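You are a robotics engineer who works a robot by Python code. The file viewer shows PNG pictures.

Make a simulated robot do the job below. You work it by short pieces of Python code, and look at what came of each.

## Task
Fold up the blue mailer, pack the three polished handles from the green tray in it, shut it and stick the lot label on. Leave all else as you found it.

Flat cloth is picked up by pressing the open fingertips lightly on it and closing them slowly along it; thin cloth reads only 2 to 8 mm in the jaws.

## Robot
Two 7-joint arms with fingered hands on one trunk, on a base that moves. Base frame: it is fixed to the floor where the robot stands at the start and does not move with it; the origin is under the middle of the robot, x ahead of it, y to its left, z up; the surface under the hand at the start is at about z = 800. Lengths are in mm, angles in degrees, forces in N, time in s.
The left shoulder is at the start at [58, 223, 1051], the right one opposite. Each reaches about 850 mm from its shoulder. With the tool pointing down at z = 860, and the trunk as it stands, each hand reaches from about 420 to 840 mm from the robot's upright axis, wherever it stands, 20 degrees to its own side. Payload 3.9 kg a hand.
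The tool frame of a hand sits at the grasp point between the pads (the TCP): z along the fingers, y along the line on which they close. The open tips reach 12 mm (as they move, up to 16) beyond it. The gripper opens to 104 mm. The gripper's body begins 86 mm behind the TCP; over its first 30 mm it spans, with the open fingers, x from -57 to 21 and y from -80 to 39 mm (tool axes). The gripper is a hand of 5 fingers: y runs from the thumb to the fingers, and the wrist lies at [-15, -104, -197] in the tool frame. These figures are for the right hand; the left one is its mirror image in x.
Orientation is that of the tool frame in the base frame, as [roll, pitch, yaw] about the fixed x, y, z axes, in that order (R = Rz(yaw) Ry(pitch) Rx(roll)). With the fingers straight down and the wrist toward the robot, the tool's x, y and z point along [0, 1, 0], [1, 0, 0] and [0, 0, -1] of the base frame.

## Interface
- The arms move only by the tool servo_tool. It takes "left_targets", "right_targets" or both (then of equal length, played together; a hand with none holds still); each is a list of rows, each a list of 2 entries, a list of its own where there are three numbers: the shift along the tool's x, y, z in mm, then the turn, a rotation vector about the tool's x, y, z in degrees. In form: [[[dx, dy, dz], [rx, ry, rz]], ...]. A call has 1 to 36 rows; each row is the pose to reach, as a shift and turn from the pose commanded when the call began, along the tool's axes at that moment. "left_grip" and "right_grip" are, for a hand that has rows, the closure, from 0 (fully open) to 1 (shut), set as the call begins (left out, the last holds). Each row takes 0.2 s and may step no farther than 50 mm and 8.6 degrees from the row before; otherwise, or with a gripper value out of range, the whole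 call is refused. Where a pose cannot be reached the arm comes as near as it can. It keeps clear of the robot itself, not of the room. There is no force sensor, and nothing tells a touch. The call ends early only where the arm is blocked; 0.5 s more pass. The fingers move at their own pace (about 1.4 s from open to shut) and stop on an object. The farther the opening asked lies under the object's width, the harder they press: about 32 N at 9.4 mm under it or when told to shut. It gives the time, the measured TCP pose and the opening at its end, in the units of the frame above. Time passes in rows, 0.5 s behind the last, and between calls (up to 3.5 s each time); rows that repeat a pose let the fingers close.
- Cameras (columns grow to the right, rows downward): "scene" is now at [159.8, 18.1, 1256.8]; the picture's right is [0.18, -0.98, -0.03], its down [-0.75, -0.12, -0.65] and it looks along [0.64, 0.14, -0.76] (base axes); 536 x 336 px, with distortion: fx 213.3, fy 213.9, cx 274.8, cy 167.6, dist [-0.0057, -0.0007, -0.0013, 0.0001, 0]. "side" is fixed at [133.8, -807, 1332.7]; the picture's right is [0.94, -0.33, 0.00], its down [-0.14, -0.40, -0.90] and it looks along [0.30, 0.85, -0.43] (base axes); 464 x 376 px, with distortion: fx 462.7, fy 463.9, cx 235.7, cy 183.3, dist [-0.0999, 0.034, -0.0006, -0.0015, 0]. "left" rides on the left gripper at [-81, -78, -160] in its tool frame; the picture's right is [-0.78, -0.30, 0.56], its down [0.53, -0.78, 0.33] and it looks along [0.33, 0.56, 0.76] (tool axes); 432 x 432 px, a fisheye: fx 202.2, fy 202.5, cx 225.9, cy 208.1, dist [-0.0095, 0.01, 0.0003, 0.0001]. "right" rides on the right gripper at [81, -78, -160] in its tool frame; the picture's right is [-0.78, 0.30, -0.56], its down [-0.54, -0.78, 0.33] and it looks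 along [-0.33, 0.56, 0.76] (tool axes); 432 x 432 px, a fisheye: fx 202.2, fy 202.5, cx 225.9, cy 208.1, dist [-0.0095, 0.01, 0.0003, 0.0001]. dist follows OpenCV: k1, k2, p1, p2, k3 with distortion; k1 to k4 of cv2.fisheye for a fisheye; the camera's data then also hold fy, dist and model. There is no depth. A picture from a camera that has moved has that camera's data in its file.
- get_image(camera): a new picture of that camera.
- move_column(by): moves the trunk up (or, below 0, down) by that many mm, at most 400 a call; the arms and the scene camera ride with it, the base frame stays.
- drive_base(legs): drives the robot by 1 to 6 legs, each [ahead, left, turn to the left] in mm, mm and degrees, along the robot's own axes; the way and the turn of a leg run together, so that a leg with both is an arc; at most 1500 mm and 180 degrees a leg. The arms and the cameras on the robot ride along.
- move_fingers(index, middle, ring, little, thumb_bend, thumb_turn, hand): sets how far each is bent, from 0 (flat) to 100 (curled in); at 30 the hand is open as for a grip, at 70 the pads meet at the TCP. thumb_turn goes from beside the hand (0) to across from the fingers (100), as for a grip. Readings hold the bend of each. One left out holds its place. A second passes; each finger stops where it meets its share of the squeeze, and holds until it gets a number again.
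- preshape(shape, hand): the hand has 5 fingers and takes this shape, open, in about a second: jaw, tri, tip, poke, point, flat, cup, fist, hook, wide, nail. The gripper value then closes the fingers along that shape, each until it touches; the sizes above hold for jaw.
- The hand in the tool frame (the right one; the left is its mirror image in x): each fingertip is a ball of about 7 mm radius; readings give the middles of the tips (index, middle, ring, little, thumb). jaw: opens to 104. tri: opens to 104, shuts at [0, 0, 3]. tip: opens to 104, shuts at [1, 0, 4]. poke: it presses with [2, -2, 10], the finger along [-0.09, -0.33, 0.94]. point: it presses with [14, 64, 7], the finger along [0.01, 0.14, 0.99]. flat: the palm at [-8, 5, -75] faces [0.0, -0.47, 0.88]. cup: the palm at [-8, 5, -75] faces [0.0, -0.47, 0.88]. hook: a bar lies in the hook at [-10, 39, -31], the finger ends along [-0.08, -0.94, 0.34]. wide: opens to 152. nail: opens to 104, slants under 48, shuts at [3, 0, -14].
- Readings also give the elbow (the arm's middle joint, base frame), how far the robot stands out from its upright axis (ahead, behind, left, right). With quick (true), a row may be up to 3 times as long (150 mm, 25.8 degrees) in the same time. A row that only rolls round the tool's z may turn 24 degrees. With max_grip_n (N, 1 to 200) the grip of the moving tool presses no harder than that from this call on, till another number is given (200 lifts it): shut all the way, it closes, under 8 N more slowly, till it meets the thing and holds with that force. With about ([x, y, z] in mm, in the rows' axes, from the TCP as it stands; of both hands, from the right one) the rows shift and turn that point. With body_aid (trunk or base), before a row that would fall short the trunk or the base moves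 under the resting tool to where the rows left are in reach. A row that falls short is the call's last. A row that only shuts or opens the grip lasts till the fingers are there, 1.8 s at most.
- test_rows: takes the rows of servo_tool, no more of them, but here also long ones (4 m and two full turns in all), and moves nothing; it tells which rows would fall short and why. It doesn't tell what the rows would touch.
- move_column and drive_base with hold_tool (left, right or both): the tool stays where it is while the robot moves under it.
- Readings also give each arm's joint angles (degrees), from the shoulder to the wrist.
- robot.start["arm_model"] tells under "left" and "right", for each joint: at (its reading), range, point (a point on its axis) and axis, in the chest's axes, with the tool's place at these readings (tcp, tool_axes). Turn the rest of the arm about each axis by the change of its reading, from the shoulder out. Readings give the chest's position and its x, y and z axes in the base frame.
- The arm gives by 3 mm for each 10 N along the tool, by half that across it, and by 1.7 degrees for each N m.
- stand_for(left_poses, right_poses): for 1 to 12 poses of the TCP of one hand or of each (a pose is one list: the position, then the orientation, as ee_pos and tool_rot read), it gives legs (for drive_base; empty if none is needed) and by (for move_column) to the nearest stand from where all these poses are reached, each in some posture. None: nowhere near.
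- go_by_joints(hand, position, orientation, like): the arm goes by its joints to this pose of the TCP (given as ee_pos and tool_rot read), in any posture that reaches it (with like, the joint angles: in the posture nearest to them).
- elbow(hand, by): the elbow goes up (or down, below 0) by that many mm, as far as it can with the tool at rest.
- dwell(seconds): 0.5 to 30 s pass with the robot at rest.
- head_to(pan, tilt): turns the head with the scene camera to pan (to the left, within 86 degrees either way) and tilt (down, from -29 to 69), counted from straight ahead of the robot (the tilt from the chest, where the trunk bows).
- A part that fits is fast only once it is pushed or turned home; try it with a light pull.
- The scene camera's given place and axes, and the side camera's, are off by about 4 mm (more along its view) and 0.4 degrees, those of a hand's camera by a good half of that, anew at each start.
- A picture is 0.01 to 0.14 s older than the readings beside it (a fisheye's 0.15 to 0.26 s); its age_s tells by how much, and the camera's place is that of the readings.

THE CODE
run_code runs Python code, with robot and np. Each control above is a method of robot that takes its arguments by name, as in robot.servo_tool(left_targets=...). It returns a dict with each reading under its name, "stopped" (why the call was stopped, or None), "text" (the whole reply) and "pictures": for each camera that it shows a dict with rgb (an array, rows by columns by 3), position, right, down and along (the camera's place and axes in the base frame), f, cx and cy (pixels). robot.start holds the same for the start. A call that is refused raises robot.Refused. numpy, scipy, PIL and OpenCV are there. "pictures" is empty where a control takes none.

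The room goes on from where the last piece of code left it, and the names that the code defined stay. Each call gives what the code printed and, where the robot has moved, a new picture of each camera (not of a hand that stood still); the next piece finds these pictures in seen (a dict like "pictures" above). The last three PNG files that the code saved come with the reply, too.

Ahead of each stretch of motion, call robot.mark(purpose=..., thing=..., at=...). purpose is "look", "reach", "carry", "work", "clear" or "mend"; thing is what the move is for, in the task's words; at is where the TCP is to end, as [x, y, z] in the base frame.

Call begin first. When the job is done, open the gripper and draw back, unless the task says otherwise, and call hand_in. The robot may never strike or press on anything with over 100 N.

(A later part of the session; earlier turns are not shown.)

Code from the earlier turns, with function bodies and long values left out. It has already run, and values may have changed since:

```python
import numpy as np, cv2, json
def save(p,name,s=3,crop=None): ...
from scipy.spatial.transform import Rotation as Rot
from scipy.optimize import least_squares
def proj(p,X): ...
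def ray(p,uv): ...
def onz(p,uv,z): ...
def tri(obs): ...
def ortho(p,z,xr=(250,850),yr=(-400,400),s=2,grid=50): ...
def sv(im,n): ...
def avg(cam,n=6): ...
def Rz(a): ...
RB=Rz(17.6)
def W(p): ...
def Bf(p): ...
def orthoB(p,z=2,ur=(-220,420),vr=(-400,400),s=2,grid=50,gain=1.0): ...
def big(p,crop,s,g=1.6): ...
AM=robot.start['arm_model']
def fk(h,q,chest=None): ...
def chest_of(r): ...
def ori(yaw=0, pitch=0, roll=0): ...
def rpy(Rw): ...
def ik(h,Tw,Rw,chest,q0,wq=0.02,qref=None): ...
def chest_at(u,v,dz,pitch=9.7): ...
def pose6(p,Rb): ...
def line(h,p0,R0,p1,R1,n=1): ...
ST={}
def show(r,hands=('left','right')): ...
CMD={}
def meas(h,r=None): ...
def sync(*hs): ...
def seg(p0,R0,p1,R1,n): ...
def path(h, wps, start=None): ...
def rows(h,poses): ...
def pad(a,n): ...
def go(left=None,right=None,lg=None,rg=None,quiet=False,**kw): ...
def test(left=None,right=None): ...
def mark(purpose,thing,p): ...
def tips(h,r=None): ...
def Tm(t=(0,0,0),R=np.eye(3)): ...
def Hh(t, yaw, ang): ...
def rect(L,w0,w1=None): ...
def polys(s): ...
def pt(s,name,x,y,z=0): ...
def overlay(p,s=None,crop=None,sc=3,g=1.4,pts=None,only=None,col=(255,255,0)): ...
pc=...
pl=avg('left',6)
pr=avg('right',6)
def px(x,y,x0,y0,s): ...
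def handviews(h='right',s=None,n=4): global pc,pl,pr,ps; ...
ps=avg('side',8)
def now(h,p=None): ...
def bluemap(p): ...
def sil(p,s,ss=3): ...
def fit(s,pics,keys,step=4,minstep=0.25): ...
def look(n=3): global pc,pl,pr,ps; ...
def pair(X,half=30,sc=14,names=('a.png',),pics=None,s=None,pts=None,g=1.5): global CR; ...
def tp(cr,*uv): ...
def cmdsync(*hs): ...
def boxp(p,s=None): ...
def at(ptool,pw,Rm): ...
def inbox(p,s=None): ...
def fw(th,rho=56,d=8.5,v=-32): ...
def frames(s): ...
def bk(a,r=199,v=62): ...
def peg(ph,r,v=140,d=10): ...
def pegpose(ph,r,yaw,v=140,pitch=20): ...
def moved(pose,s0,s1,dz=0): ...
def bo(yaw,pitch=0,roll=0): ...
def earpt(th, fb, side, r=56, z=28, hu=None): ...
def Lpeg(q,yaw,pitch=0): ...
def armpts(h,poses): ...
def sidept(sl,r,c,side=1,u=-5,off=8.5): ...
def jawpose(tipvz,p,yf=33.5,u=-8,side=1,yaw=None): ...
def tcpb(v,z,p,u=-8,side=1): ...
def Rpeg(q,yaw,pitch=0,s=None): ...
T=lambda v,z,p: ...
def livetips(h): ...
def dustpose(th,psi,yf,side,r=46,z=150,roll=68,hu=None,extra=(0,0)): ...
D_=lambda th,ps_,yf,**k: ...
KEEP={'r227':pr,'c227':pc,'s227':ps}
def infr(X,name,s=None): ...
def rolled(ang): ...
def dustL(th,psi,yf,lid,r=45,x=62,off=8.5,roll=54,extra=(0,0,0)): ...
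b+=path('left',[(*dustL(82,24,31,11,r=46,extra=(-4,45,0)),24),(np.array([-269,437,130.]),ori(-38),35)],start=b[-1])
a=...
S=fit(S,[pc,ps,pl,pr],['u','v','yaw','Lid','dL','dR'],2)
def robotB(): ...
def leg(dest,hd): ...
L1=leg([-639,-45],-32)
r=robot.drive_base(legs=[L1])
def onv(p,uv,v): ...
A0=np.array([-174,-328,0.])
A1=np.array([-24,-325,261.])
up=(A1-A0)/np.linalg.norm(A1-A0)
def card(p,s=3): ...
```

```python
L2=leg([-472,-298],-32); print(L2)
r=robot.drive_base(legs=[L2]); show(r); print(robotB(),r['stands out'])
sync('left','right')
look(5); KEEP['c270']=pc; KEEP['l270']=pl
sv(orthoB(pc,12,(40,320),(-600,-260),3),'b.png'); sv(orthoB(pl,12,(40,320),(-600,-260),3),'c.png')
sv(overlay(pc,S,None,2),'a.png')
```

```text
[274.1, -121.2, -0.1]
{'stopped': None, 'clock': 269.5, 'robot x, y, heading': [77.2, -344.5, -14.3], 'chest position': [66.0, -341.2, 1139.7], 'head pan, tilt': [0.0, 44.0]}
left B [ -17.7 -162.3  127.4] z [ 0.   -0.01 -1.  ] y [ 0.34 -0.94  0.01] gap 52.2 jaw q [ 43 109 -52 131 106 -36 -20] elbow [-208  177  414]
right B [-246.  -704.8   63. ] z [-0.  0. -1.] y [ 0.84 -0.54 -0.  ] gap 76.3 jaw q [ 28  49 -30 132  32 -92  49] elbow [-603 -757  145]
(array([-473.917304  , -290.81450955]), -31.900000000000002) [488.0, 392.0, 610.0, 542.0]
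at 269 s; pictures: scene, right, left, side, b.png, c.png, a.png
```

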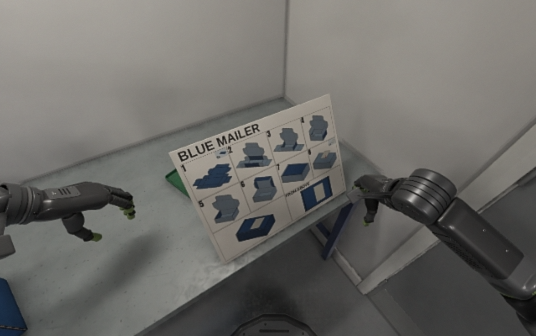

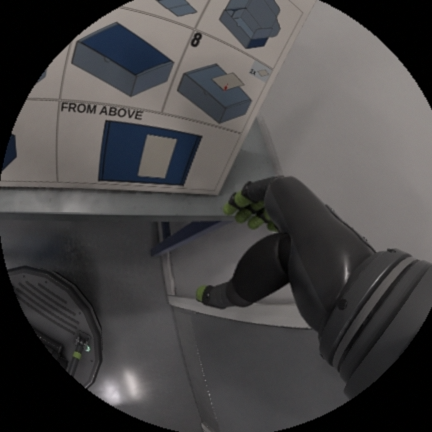

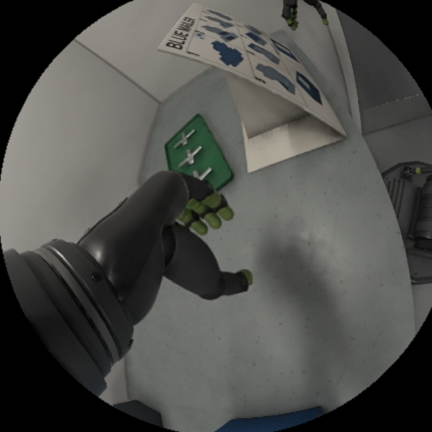

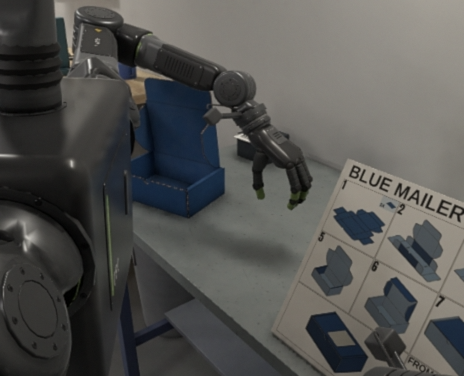

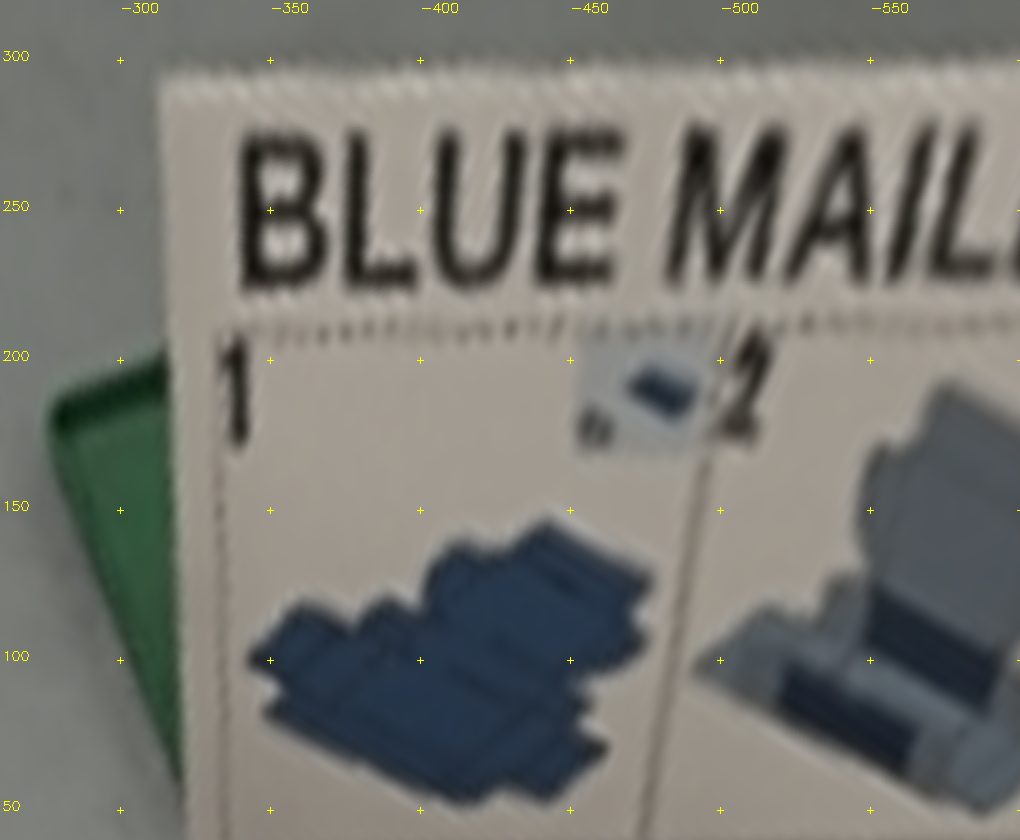

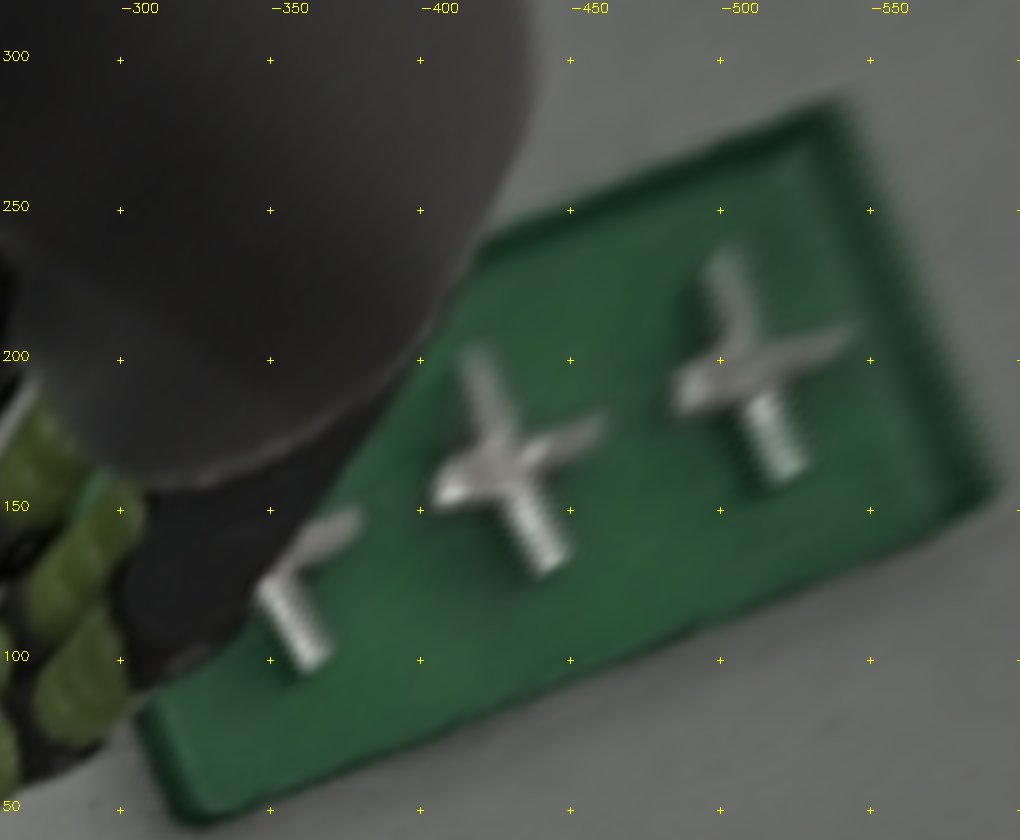

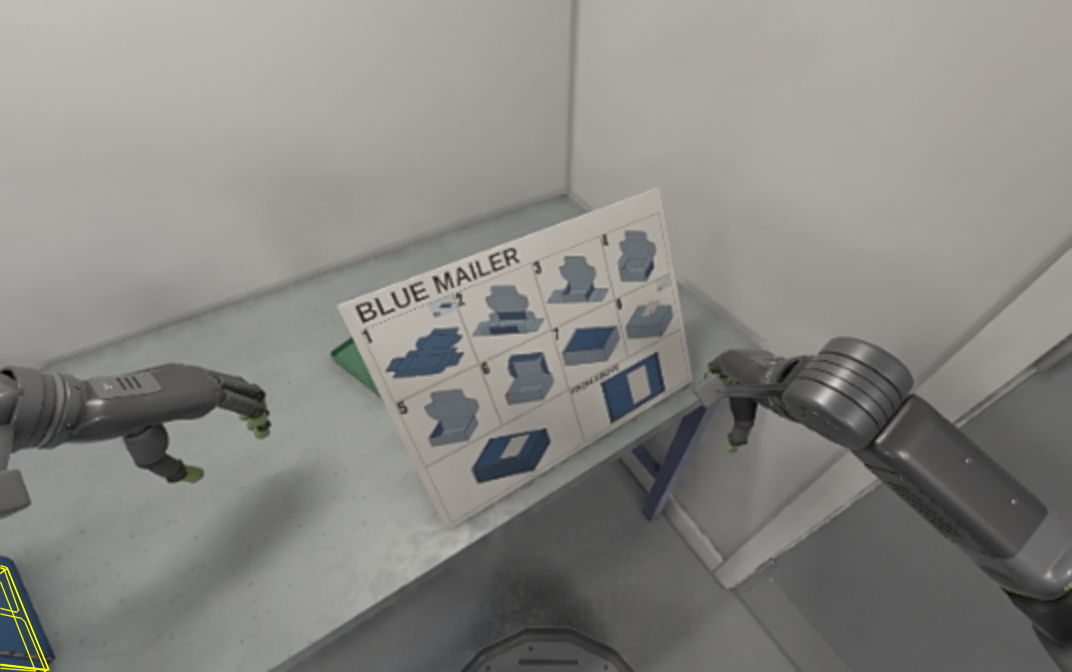

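```python
KEEP['r270']=pr
H=[np.array([134,-347.]),np.array([166,-428.]),np.array([198,-509.])]; HA=20.5
def grasp(h,z,ang=HA,pitch=0,off=22):
    d=np.array([np.cos(np.radians(ang)),np.sin(np.radians(ang))]); return np.r_[h+off*d,z],ori(ang-90,pitch)
cardpts=np.array([A0+t*(A1-A0)+[0,-w,0] for t in np.linspace(0,1,20) for w in np.linspace(0,410,30)])
def clearance(h,poses,verbose=True):
    q=np.array(ST[h+'_joint angles'],float); ch=chest_of(ST); P_=polys(S)
    lid=np.vstack([np.linspace(P_[k][i],P_[k][(i+1)%len(P_[k])],8) for k in('Lid','Tk','dL','dR') for i in range(len(P_[k]))])
    for p,Rm in poses:
        q,err,mg=ik(h,W(p),RB@Rm,ch,q); T,A,pts=fk(h,q,ch); pts=Bf(pts)
        arm=np.vstack([np.linspace(pts[1],pts[3],12),np.linspace(pts[3],pts[5],12),np.linspace(pts[5],p+Rm@[0,-30,-100],5)])
        cam=p+Rm@[-81 if h=='left' else 81,-78,-160]
        dd=lambda a,b_:np.linalg.norm(np.atleast_2d(a)[:,None]-b_[None],axis=2).min().round(0)
        print(p.round(0),np.round(q).astype(int),'err',round(err,1),'elbow',pts[3].round(0),'arm-card',dd(arm,cardpts),'cam-card',dd(cam,cardpts),'arm-lid',dd(arm,lid),'cam-lid',dd(cam,lid))
w=[(np.array([120,-255,110.]),ori(-70),40),(*grasp(H[0],85),40),(*grasp(H[0],15),40),(*grasp(H[1],70),40),(*grasp(H[1],15),40),(*grasp(H[2],70),40),(*grasp(H[2],15),40),(*grasp(H[2],60),40),(np.array([130,-250,100.]),ori(-55),45),(np.array([-40,-30,115.]),ori(-25),45),(boxp([-80,-70,115]),bo(-20),45),(boxp([-5,-5,105]),bo(-10),40),(boxp([28,0,16]),bo(-10),40),(boxp([-25,44,105]),bo(-15,-8),40),(boxp([-25,44,16]),bo(-15,-8),40)]
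pp_=path('left',w); test(left=pp_); clearance('left',pp_[::3])
```

```text
left hand would fall short: row 27, 28, 29 (row 27: joint 2 at its end (1 is at the shoulder); short by 19.0 mm and 3.0 degrees; another posture of the arm reaches the last pose; with body_aid the robot looks for a place from which the rows are in reach)
left fingertips at the last pose, as now bent (base frame): [[315.0, 284.0, 807.0], [308.0, 299.0, 807.0], [302.0, 315.0, 811.0], [300.0, 329.0, 823.0], [250.0, 262.0, 818.0]]
[  10. -181.  124.] [ 43 101 -48 125 102 -42 -16] err 0.0 elbow [-179.  168.  383.] arm-card 177.0 cam-card 204.0 arm-lid 163.0 cam-lid 270.0
[  92. -236.  113.] [ 53  78 -49 107  91 -57 -14] err 0.0 elbow [-105.  113.  294.] arm-card 165.0 cam-card 136.0 arm-lid 116.0 cam-lid 309.0
[ 143. -311.   93.] [ 61  60 -53  92  83 -62 -14] err 0.0 elbow [-56.  35. 253.] arm-card 171.0 cam-card 87.0 arm-lid 107.0 cam-lid 382.0
[ 155. -339.   15.] [ 57  53 -56  83  79 -54 -17] err 0.0 elbow [-53.   4. 219.] arm-card 184.0 cam-card 113.0 arm-lid 114.0 cam-lid 405.0
[ 187. -420.   70.] [ 69  39 -58  69  77 -61 -16] err 0.0 elbow [-24. -81. 237.] arm-card 152.0 cam-card 112.0 arm-lid 194.0 cam-lid 493.0
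[ 197. -447.   33.] [ 68  33 -59  59  76 -58 -21] err 0.0 elbow [ -26. -117.  225.] arm-card 140.0 cam-card 136.0 arm-lid 226.0 cam-lid 520.0
[ 219. -501.   42.] [ 75  20 -59  38  77 -57 -29] err 0.0 elbow [ -29. -195.  247.] arm-card 95.0 cam-card 151.0 arm-lid 304.0 cam-lid 577.0
[ 219. -501.   60.] [ 76  21 -59  40  77 -59 -27] err 0.0 elbow [ -26. -192.  254.] arm-card 97.0 cam-card 145.0 arm-lid 303.0 cam-lid 578.0
[ 174. -376.   80.] [ 66  48 -57  82  73 -61  -4] err 0.0 elbow [-33. -30. 240.] arm-card 162.0 cam-card 93.0 arm-lid 147.0 cam-lid 460.0
[ 130. -250.  100.] [ 59  73 -55 104  78 -56   5] err 0.0 elbow [-89.  94. 285.] arm-card 178.0 cam-card 102.0 arm-lid 114.0 cam-lid 348.0
[  57. -156.  106.] [ 57  99 -64 125  73 -44  25] err 0.0 elbow [-178.  170.  364.] arm-card 205.0 cam-card 164.0 arm-lid 154.0 cam-lid 284.0
[-16. -61. 113.] [ 62 123 -78 138  69 -33  33] err 0.0 elbow [-300.  196.  430.] arm-card 279.0 cam-card 249.0 arm-lid 155.0 cam-lid 243.0
[-72.  41. 115.] [ 59 144 -90 140  69 -21  34] err 2.1 elbow [-401.  170.  482.] arm-card 371.0 cam-card 330.0 arm-lid 107.0 cam-lid 216.0
[-88. 141. 112.] [ 30 144 -96 130 -51 -11 169] err 17.2 elbow [-322.  121.  564.] arm-card 371.0 cam-card 400.0 arm-lid 110.0 cam-lid 176.0
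[-47. 205.  75.] [ 39 137 -99 115 -49  -4 169] err 0.0 elbow [-319.  155.  521.] arm-card 371.0 cam-card 441.0 arm-lid 91.0 cam-lid 106.0
[-49. 223.  46.] [  46  133 -104  109  -51    1  166] err 0.0 elbow [-322.  174.  489.] arm-card 371.0 cam-card 460.0 arm-lid 87.0 cam-lid 97.0
[-92. 238.  75.] [  54  141 -104  108  -50   17  157] err 0.0 elbow [-378.  170.  491.] arm-card 371.0 cam-card 487.0 arm-lid 72.0 cam-lid 145.0
at 269 s; pictures: scene, side
```

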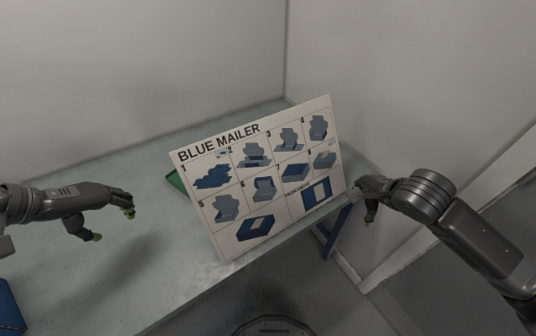

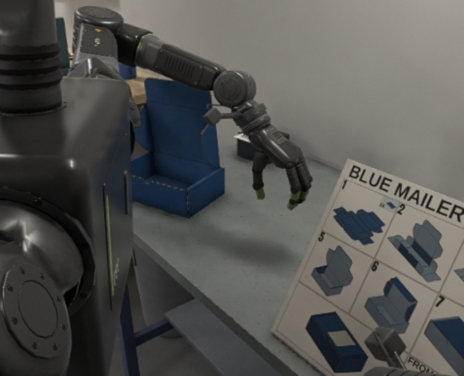

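```python
def ik_el(h,p,Rm,ez,q0):
    lo,hi=np.array(AM[h]['range']).T; ch=chest_of(ST); Tw=W(p); Rw=RB@Rm
    def f(q):
        T,A,pts=fk(h,q,ch); return np.r_[T-Tw,200*Rot.from_matrix(A@Rw.T).as_rotvec(),0.2*(pts[3][2]-800-ez),0.003*(q-q0)]
    s=least_squares(f,np.clip(q0,lo+3.1,hi-3.1),bounds=(lo+3,hi-3),max_nfev=150); T,A,pts=fk(h,s.x,ch)
    return s.x,np.linalg.norm(s.fun[:6]),Bf(pts[3])
poses=[('H3',*grasp(H[2],15)),('H1',*grasp(H[0],85)),('now',*CMD['left']),('mid',np.array([-20,-30,115.]),ori(-35)),('edge',boxp([-70,-70,115]),bo(-30)),('over',boxp([-5,-5,105]),bo(-15)),('C',boxp([28,0,16]),bo(-15)),('B',boxp([-25,44,16]),bo(-15,-8)),('A',boxp([-25,-38,16]),bo(-15,-8))]
for ez in (150,200,250):
    q=np.array([50,30,-30,50,80,-60,-20.]); print('elbow z',ez)
    for nm,p,Rm in poses:
        q,err,el=ik_el('left',p,Rm,ez,q); print('  ',nm,q.round(0),round(err,1),el.round(0))
print(AM['left']['range'])
```

```text
elbow z 150
   H3 [ 63.   3.   2.  39.  25. -70. -44.] 3.9 [ -76. -254.  188.]
   H1 [ 45.  36. -16.  87.  59. -84. -22.] 0.0 [-72. -56. 150.]
   now [ -7.  53.  34. 130.  82. -91. -16.] 0.0 [-210.  122.  150.]
   mid [-34.  42.  65. 133.  73. -87.  -5.] 0.0 [-328.  152.  150.]
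   edge [-47.  23.  89. 131.  75. -87.  -8.] 0.0 [-450.  126.  150.]
   over [-44.  29.  88. 117.  65. -85.  -4.] 0.0 [-416.  139.  150.]
   C [-45.  28.  74. 106.  61. -67.  -7.] 0.0 [-418.  139.  150.]
   B [-46.  25.  80. 105.  64. -78. -14.] 0.0 [-440.  131.  150.]
   A [-46.  26.  71. 117.  57. -78.   2.] 0.0 [-432.  134.  150.]
elbow z 200
   H3 [ 65.   6.  -8.  35.  34. -67. -42.] 0.0 [ -65. -245.  200.]
   H1 [ 52.  48. -35.  87.  71. -72. -16.] 0.0 [-55. -13. 200.]
   now [-20.  62.  38. 130.  86. -79. -14.] 0.0 [-215.  156.  200.]
   mid [-48.  46.  68. 133.  77. -76.  -2.] 0.0 [-342.  181.  200.]
   edge [-58.  23.  87. 131.  79. -76.  -5.] 0.0 [-476.  145.  200.]
   over [-56.  29.  86. 117.  71. -74.   1.] 0.0 [-444.  160.  200.]
   C [-57.  32.  71. 106.  66. -57.  -2.] 0.0 [-430.  165.  200.]
   B [-58.  27.  76. 105.  70. -68.  -9.] 0.0 [-457.  154.  200.]
   A [-58.  30.  69. 117.  62. -68.   8.] 0.0 [-442.  160.  200.]
elbow z 250
   H3 [ 76.  20. -70.  35.  88. -51. -32.] 0.0 [ -29. -198.  250.]
   H1 [ 65.  55. -57.  87.  81. -61. -13.] 0.0 [-44.   8. 250.]
   now [ 144.  111. -133.  130.   90.  -68.  -14.] 0.0 [-216.  176.  250.]
   mid [ 118.  131. -107.  133.   80.  -66.    1.] 0.0 [-349.  199.  250.]
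   edge [106. 144. -93. 126.  82. -70.   5.] 39.8 [-434.  191.  285.]
   over [106. 144. -95. 113.  78. -63.   7.] 20.9 [-434.  191.  283.]
   C [ 111.  144. -112.  106.   71.  -46.    4.] 1.1 [-429.  187.  258.]
   B [  97.  144. -110.  103.   84.  -46.   -2.] 10.0 [-439.  193.  317.]
   A [ 106.  144. -112.  117.   66.  -54.   17.] 3.7 [-434.  189.  275.]
[[-66.0, 170.0], [-23.0, 147.0], [-147.0, 147.0], [2.0, 144.0], [-164.0, 164.0], [-115.0, 115.0], [-172.0, 172.0]]
at 269 s; pictures: none, as the robot has not moved
```

```python
mark('reach','polished handle 1',grasp(H[0],15)[0])
r=robot.elbow(hand='left',by=-230); show(r,['left'])
w=[(np.array([120,-255,110.]),ori(-70),40),(*grasp(H[0],85),40),(*grasp(H[0],15),40),(*grasp(H[0],70),40),(np.array([100,-220,105.]),ori(-58),45),(np.array([-20,-30,115.]),ori(-35),45),(boxp([-70,-70,115]),bo(-30),45),(boxp([-5,-5,105]),bo(-15),40),(boxp([28,0,16]),bo(-15),40)]
pp_=path('left',w); print(len(pp_)); test(left=pp_); clearance('left',pp_[::3])
```

```text
{'stopped': None, 'clock': 272.9, 'robot x, y, heading': [77.2, -344.5, -14.3], 'chest position': [65.8, -341.0, 1139.2], 'head pan, tilt': [0.0, 44.0]}
left B [ -18.1 -162.2  127.6] z [ 0.   -0.01 -1.  ] y [ 0.33 -0.94  0.01] gap 52.2 jaw q [ 164  120 -143  131   86  -82  -14] elbow [-211  151  188]
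31
left hand would fall short: row 24, 25, 26 (row 24: joint 2 at its end (1 is at the shoulder); short by 6.0 mm and 1.0 degrees; another posture of the arm reaches the last pose; with body_aid the robot looks for a place from which the rows are in reach)
left fingertips at the last pose, as now bent (base frame): [[385.0, 282.0, 812.0], [377.0, 298.0, 812.0], [372.0, 314.0, 816.0], [368.0, 327.0, 828.0], [319.0, 261.0, 813.0]]
[  10. -181.  124.] [ 153  105 -144  125   90  -64  -13] err 0.0 elbow [-184.  167.  269.] arm-card 177.0 cam-card 204.0 arm-lid 150.0 cam-lid 270.0
[  92. -236.  113.] [ 133   76 -140  107  106  -40  -18] err 0.0 elbow [-99. 107. 383.] arm-card 165.0 cam-card 136.0 arm-lid 145.0 cam-lid 309.0
[ 143. -311.   93.] [ 118   58 -133   92  115  -32  -20] err 0.0 elbow [-44.  22. 400.] arm-card 171.0 cam-card 87.0 arm-lid 176.0 cam-lid 382.0
[ 155. -339.   15.] [ 104   51 -130   83  118  -24  -24] err 0.0 elbow [-21. -23. 363.] arm-card 182.0 cam-card 113.0 arm-lid 181.0 cam-lid 405.0
[ 141. -309.   79.] [ 118   58 -135   94  111  -29  -13] err 0.0 elbow [-43.  21. 399.] arm-card 169.0 cam-card 84.0 arm-lid 176.0 cam-lid 383.0
[ 100. -220.  105.] [ 128   80 -135  110   90  -41    2] err 0.0 elbow [-110.  121.  365.] arm-card 178.0 cam-card 129.0 arm-lid 135.0 cam-lid 313.0
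[  28. -106.  111.] [ 124  112 -118  128   78  -60    6] err 0.0 elbow [-247.  193.  276.] arm-card 246.0 cam-card 223.0 arm-lid 152.0 cam-lid 242.0
[-39.   6. 115.] [ 117  138 -103  134   80  -67    0] err 0.0 elbow [-391.  192.  243.] arm-card 347.0 cam-card 319.0 arm-lid 102.0 cam-lid 207.0
[-94. 116. 115.] [-30 144 -91 130  98  67  28] err 2.3 elbow [-106.  -13.  549.] arm-card 368.0 cam-card 401.0 arm-lid 113.0 cam-lid 199.0
[-56. 200. 105.] [-30 138 -90 117 103  60  45] err 0.0 elbow [-102.   13.  529.] arm-card 370.0 cam-card 446.0 arm-lid 91.0 cam-lid 137.0
[-27. 216.  16.] [-33 125 -78 106 111  51  38] err 0.0 elbow [-98.  66. 472.] arm-card 371.0 cam-card 454.0 arm-lid 91.0 cam-lid 83.0
at 273 s; pictures: scene, side
```

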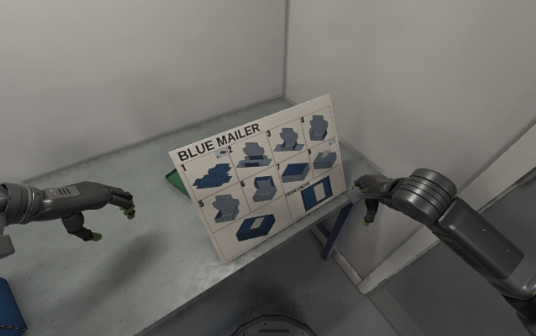

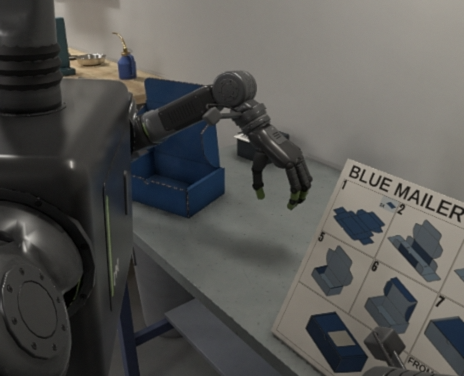

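```python
q0=np.array(ST['left_joint angles'],float); ch=chest_of(ST)
pre=(np.array([125,-280,100.]),ori(-70))
q1,err,el=ik_el('left',*pre,170,np.array([45,36,-16,87,59,-84,-22.])); print(q1.round(0),err,el.round(0))
for t in np.linspace(0,1,9):
    T_,A_,pts=fk('left',q0+t*(q1-q0),ch); Rm=RB.T@A_; print(round(t,2),Bf(T_).round(0),'elbow',Bf(pts[3]).round(0),'z',Rm[:,2].round(2),'cam',(Bf(T_)+Rm@[-81,-78,-160]).round(0))
```

```text
[ 38.  50. -15.  98.  70. -82. -18.] 9.775004246956167e-05 [-88.  21. 170.]
0.0 [ -19. -163.  128.] elbow [-212.  149.  189.] z [ 0. -0. -1.] cam [-121. -116.  288.]
0.12 [ 21. -99. 149.] elbow [-212.  174.  247.] z [ 0.07  0.19 -0.98] cam [-97. -93. 304.]
0.25 [ 58. -72. 183.] elbow [-194.  177.  300.] z [ 0.15  0.33 -0.93] cam [-73. -92. 326.]
0.38 [ 92. -85. 214.] elbow [-161.  162.  336.] z [ 0.24  0.41 -0.88] cam [ -51. -113.  345.]
0.5 [ 119. -128.  229.] elbow [-122.  133.  348.] z [ 0.31  0.42 -0.86] cam [ -32. -148.  353.]
0.62 [ 133. -184.  223.] elbow [-87.  99. 332.] z [ 0.33  0.36 -0.87] cam [ -17. -187.  348.]
0.75 [ 136. -237.  199.] elbow [-65.  65. 292.] z [ 0.29  0.25 -0.92] cam [  -5. -220.  332.]
0.88 [ 133. -272.  158.] elbow [-64.  38. 235.] z [ 0.17  0.13 -0.98] cam [   8. -238.  304.]
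1.0 [ 125. -280.  100.] elbow [-88.  21. 170.] z [ 0.  0. -1.] cam [  22. -234.  260.]
at 273 s; pictures: none, as the robot has not moved
```

```python
pre=(np.array([138,-300,95.]),ori(-70))
q1,err,el=ik_el('left',*pre,180,q1); print(q1.round(0),err,el.round(0))
r=robot.go_by_joints(hand='left',position=W(pre[0]).round(1).tolist(),orientation=Rot.from_matrix(RB@pre[1]).as_euler('xyz',degrees=True).round(2).tolist(),like=q1.round(1).tolist())
show(r,['left']); CMD['left']=pre; cmdsync('left')
look(5); KEEP['l275']=pl
sv(orthoB(pl,12,(60,260),(-560,-280),4,grid=20),'c.png'); sv(big(pl,(120,80,320,280),5,1.5),'a.png')
w=[(*grasp(H[0],60),40),(*grasp(H[0],15),40),(*grasp(H[0],70),40),(np.array([100,-220,105.]),ori(-58),45),(np.array([-20,-30,115.]),ori(-35),45),(boxp([-70,-70,115]),bo(-30),45),(boxp([-5,-5,105]),bo(-15),40),(boxp([28,0,16]),bo(-15),40)]
pp_=path('left',w); print(len(pp_)); test(left=pp_); clearance('left',pp_[::3])
```

```text
[ 43.  49. -22.  94.  70. -79. -18.] 2.865787574918486e-05 [-75.   9. 180.]
{'stopped': None, 'clock': 277.5, 'robot x, y, heading': [77.2, -344.5, -14.3], 'chest position': [65.2, -340.1, 1140.4], 'head pan, tilt': [0.0, 44.0]}
left B [ 139.2 -300.9   94.8] z [-0.  0. -1.] y [ 0.34 -0.94 -0.  ] gap 52.2 jaw q [ 43  49 -22  94  70 -79 -18] elbow [-73  14 177]
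left cmd corrected by [-0.2  0.1  0.2]
25
every row is in reach
left fingertips at the last pose, as now bent (base frame): [[383.0, 282.0, 812.0], [376.0, 297.0, 812.0], [370.0, 313.0, 816.0], [366.0, 326.0, 828.0], [319.0, 260.0, 813.0]]
[ 146. -320.   78.] [ 44  46 -24  90  67 -77 -19] err 0.0 elbow [-72.  -9. 173.] arm-card 173.0 cam-card 87.0 arm-lid 127.0 cam-lid 388.0
[ 155. -339.   15.] [ 42  41 -27  83  64 -70 -23] err 0.0 elbow [-80. -29. 151.] arm-card 182.0 cam-card 113.0 arm-lid 150.0 cam-lid 405.0
[ 141. -309.   79.] [ 42  48 -23  93  66 -76 -15] err 0.0 elbow [-78.   3. 172.] arm-card 169.0 cam-card 84.0 arm-lid 119.0 cam-lid 383.0
[ 100. -220.  105.] [ 21  61  -4 110  71 -76  -5] err 0.0 elbow [-126.   91.  192.] arm-card 178.0 cam-card 129.0 arm-lid 97.0 cam-lid 313.0
[  28. -106.  111.] [ -9  45  41 128  65 -93  -5] err 0.0 elbow [-235.  108.  120.] arm-card 246.0 cam-card 223.0 arm-lid 134.0 cam-lid 242.0
[-39.   6. 115.] [ -21   31   70  134   68 -103  -10] err 0.0 elbow [-328.  100.   91.] arm-card 347.0 cam-card 319.0 arm-lid 102.0 cam-lid 207.0
[-94. 116. 115.] [ -28   22   91  131   67 -105  -14] err 0.0 elbow [-389.   88.   87.] arm-card 373.0 cam-card 401.0 arm-lid 113.0 cam-lid 199.0
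[-56. 200. 105.] [-27  28  90 117  56 -98 -11] err 0.0 elbow [-366.  108.  100.] arm-card 373.0 cam-card 446.0 arm-lid 91.0 cam-lid 137.0
[-27. 216.  16.] [-24  24  80 106  50 -85 -19] err 0.0 elbow [-366.   82.   79.] arm-card 373.0 cam-card 454.0 arm-lid 91.0 cam-lid 83.0
at 278 s; pictures: scene, left, side, c.png, a.png
```

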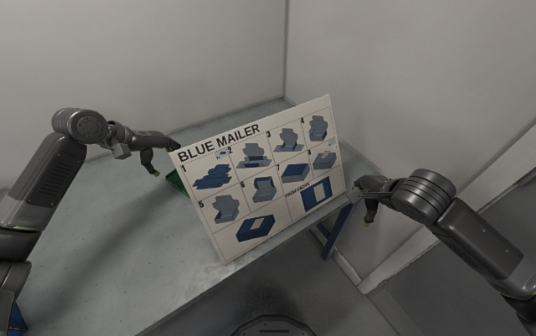

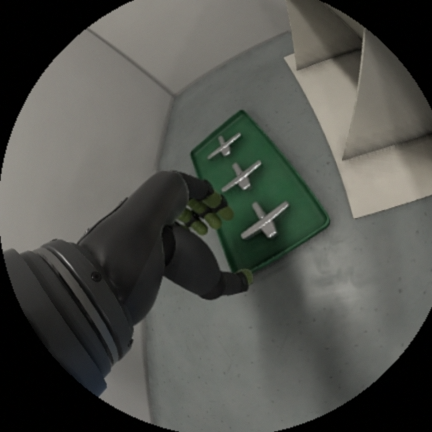

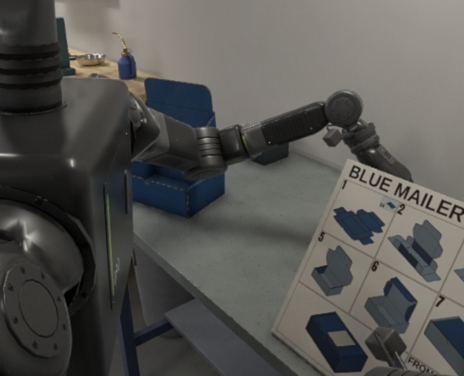

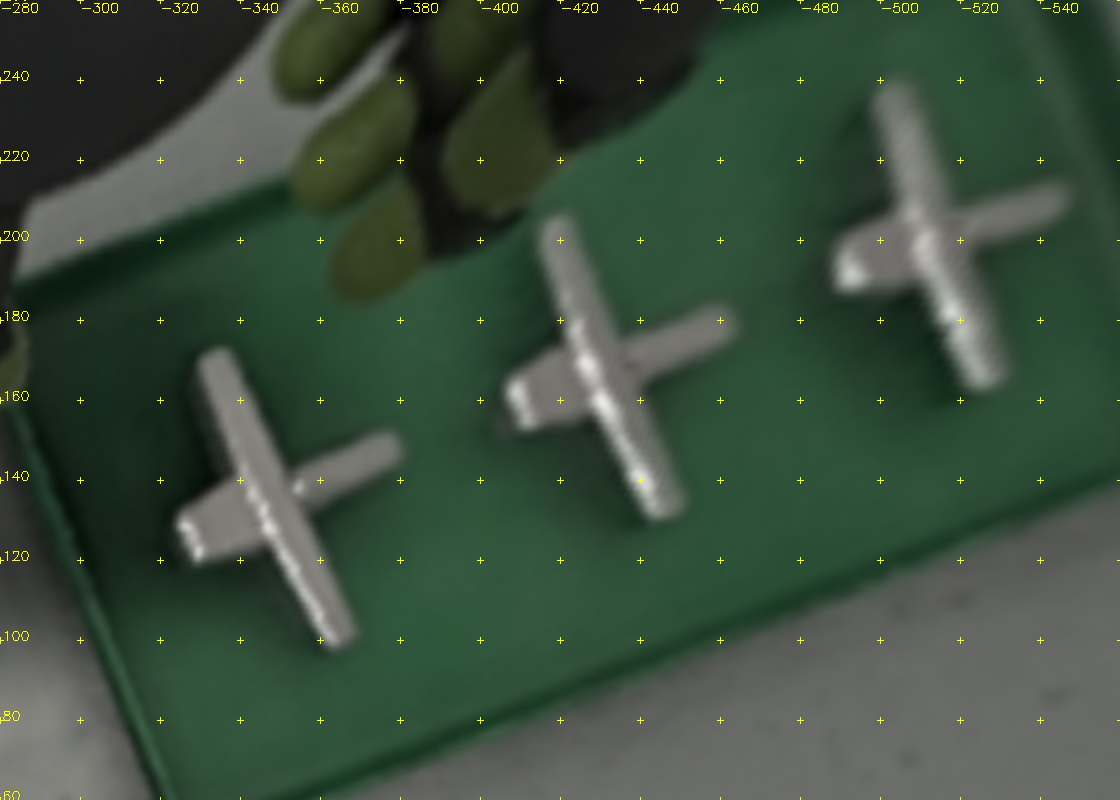

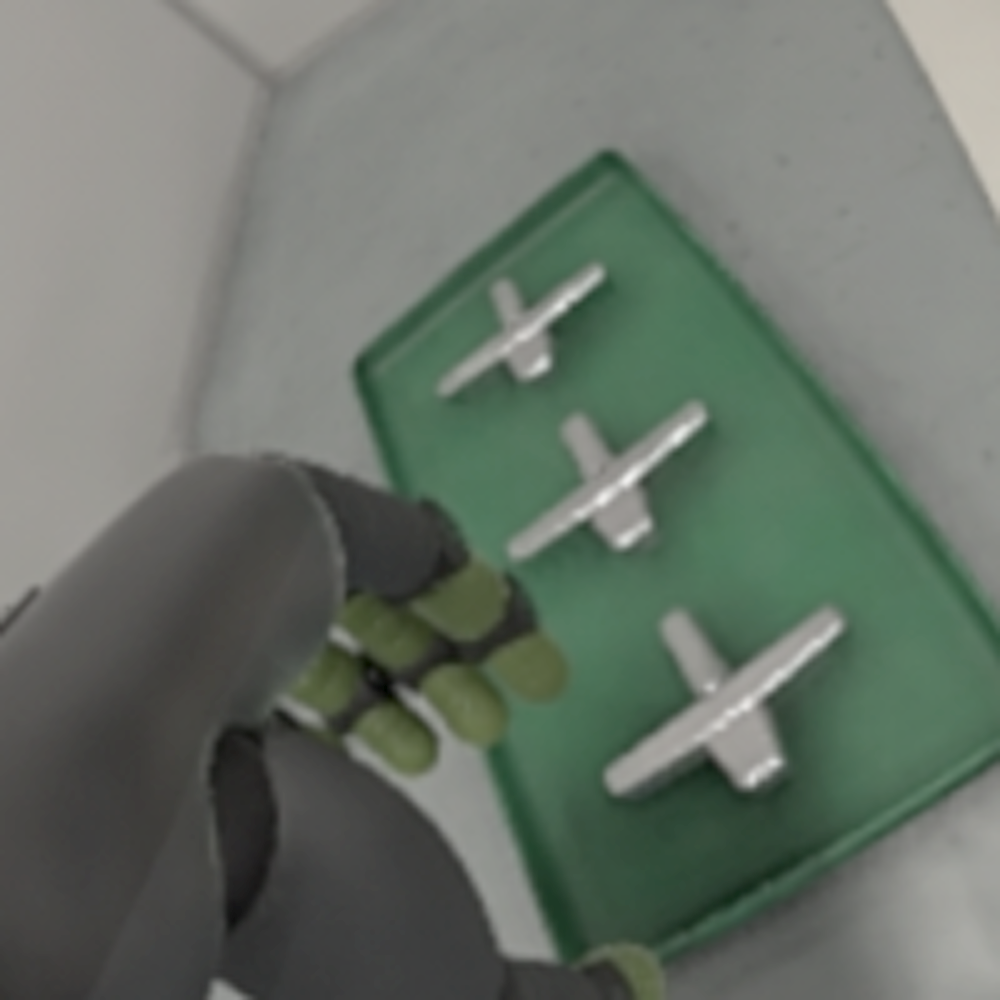

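```python
cr=pair([166,-428,10],half=22,sc=20,pics=[KEEP['l270'],pl],g=1.4)
sv(big(pl,(232,192,300,248),14,1.3),'b.png')
sv(np.hstack([orthoB(p,z,(110,220),(-480,-390),5,grid=20) for z in(6,12) for p in(KEEP['l270'],pl)]),'c.png')
```

```text
at 278 s; pictures: a.png, b.png, c.png
```

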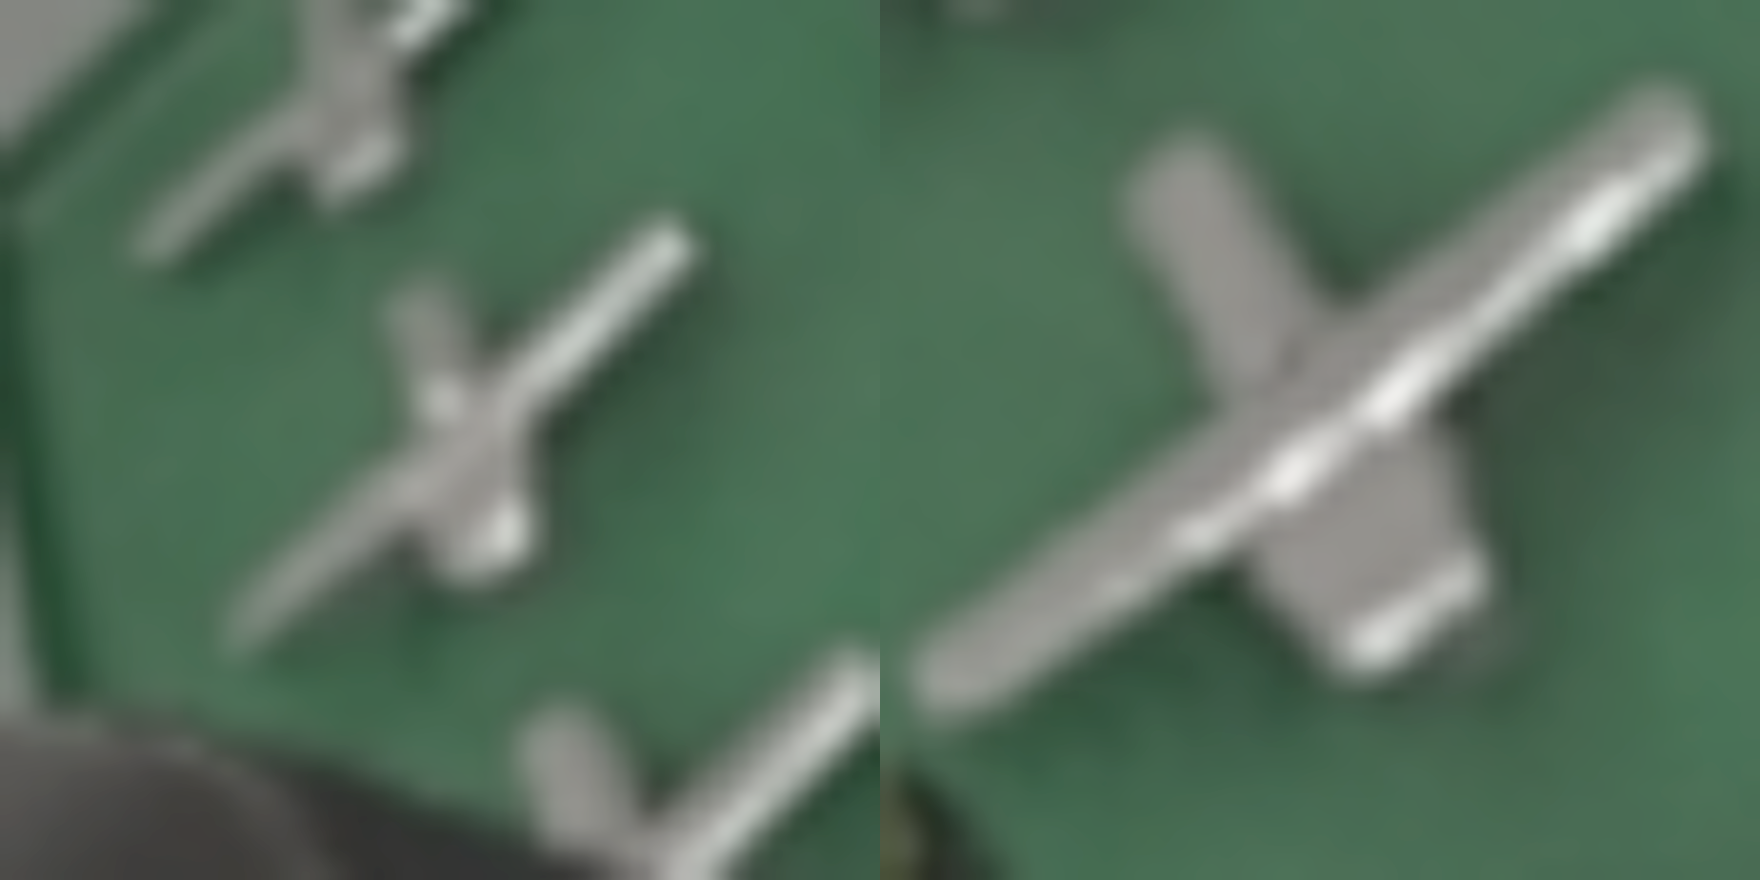

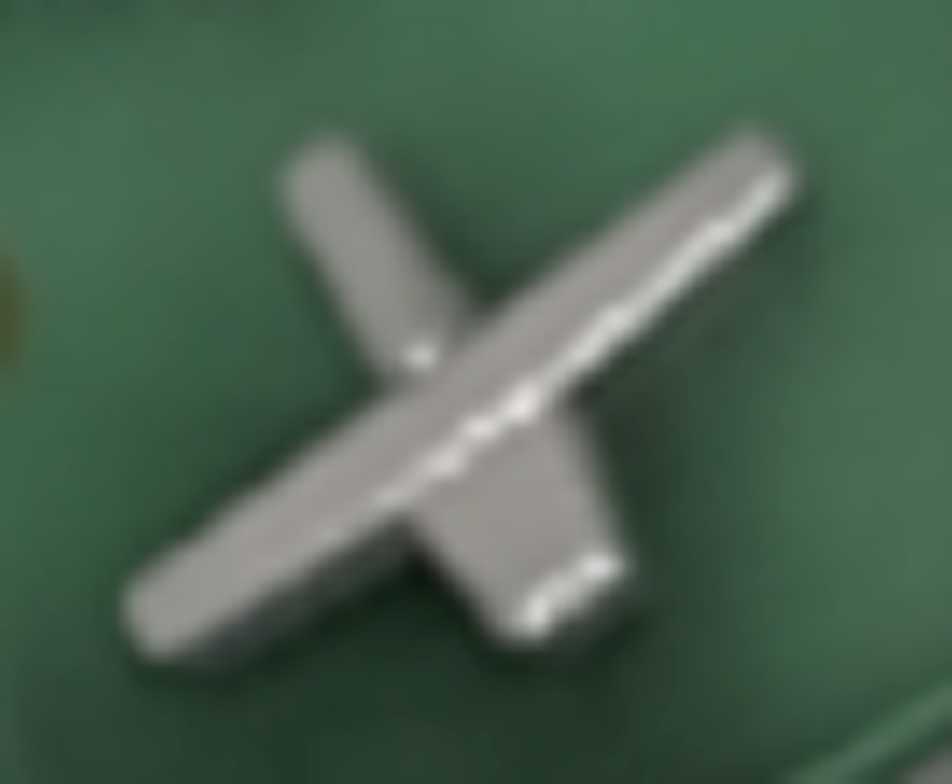

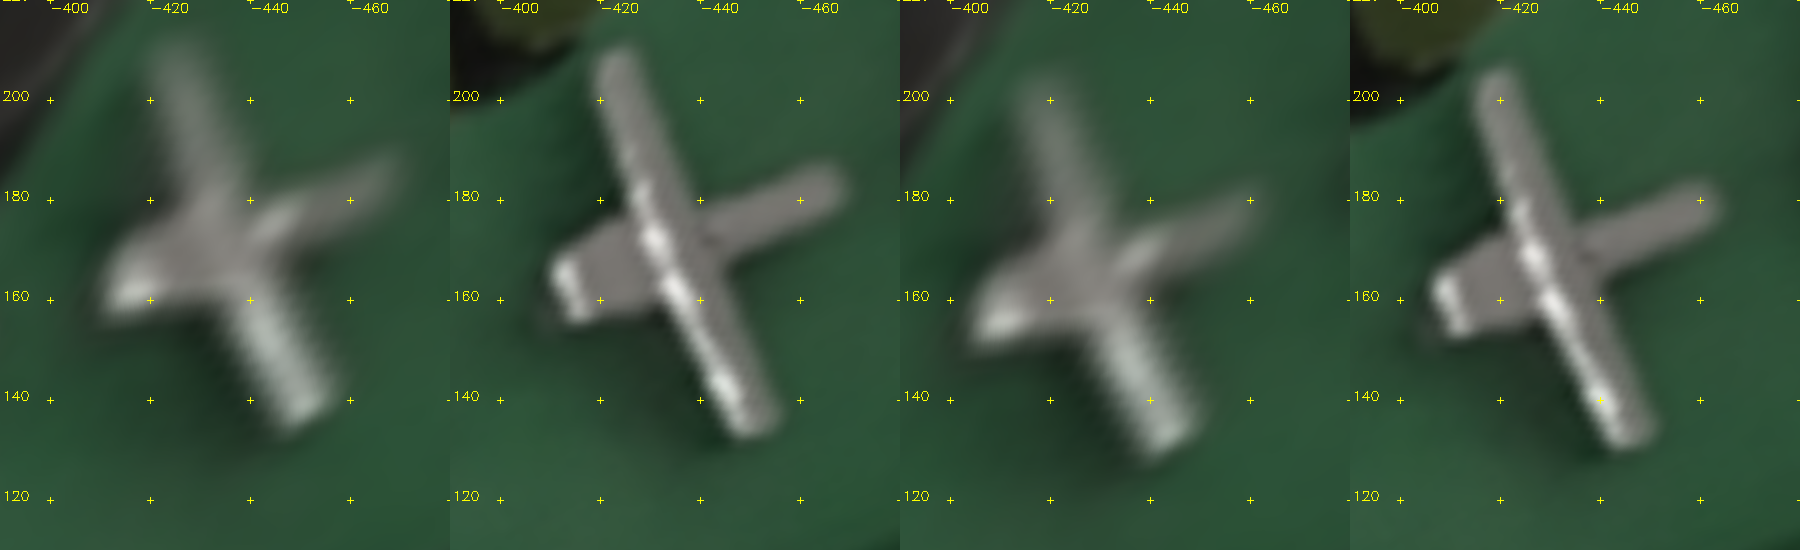

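```python
import inspect
look(4)
sv(big(pl,(0,0,432,432),2.2),'a.png')
print(HA)
for z in (8,12):
    im=orthoB(pl,z,(60,280),(-580,-280),3,50,1.2)
    sv(im,f'o{z}.png')
print(livetips('left').round(0))
```

```text
20.5
[[ 144. -334.   91.]
 [ 159. -328.   91.]
 [ 176. -322.   95.]
 [ 190. -319.  107.]
 [ 127. -268.   92.]]
at 278 s; pictures: scene, side, a.png, o8.png, o12.png
```

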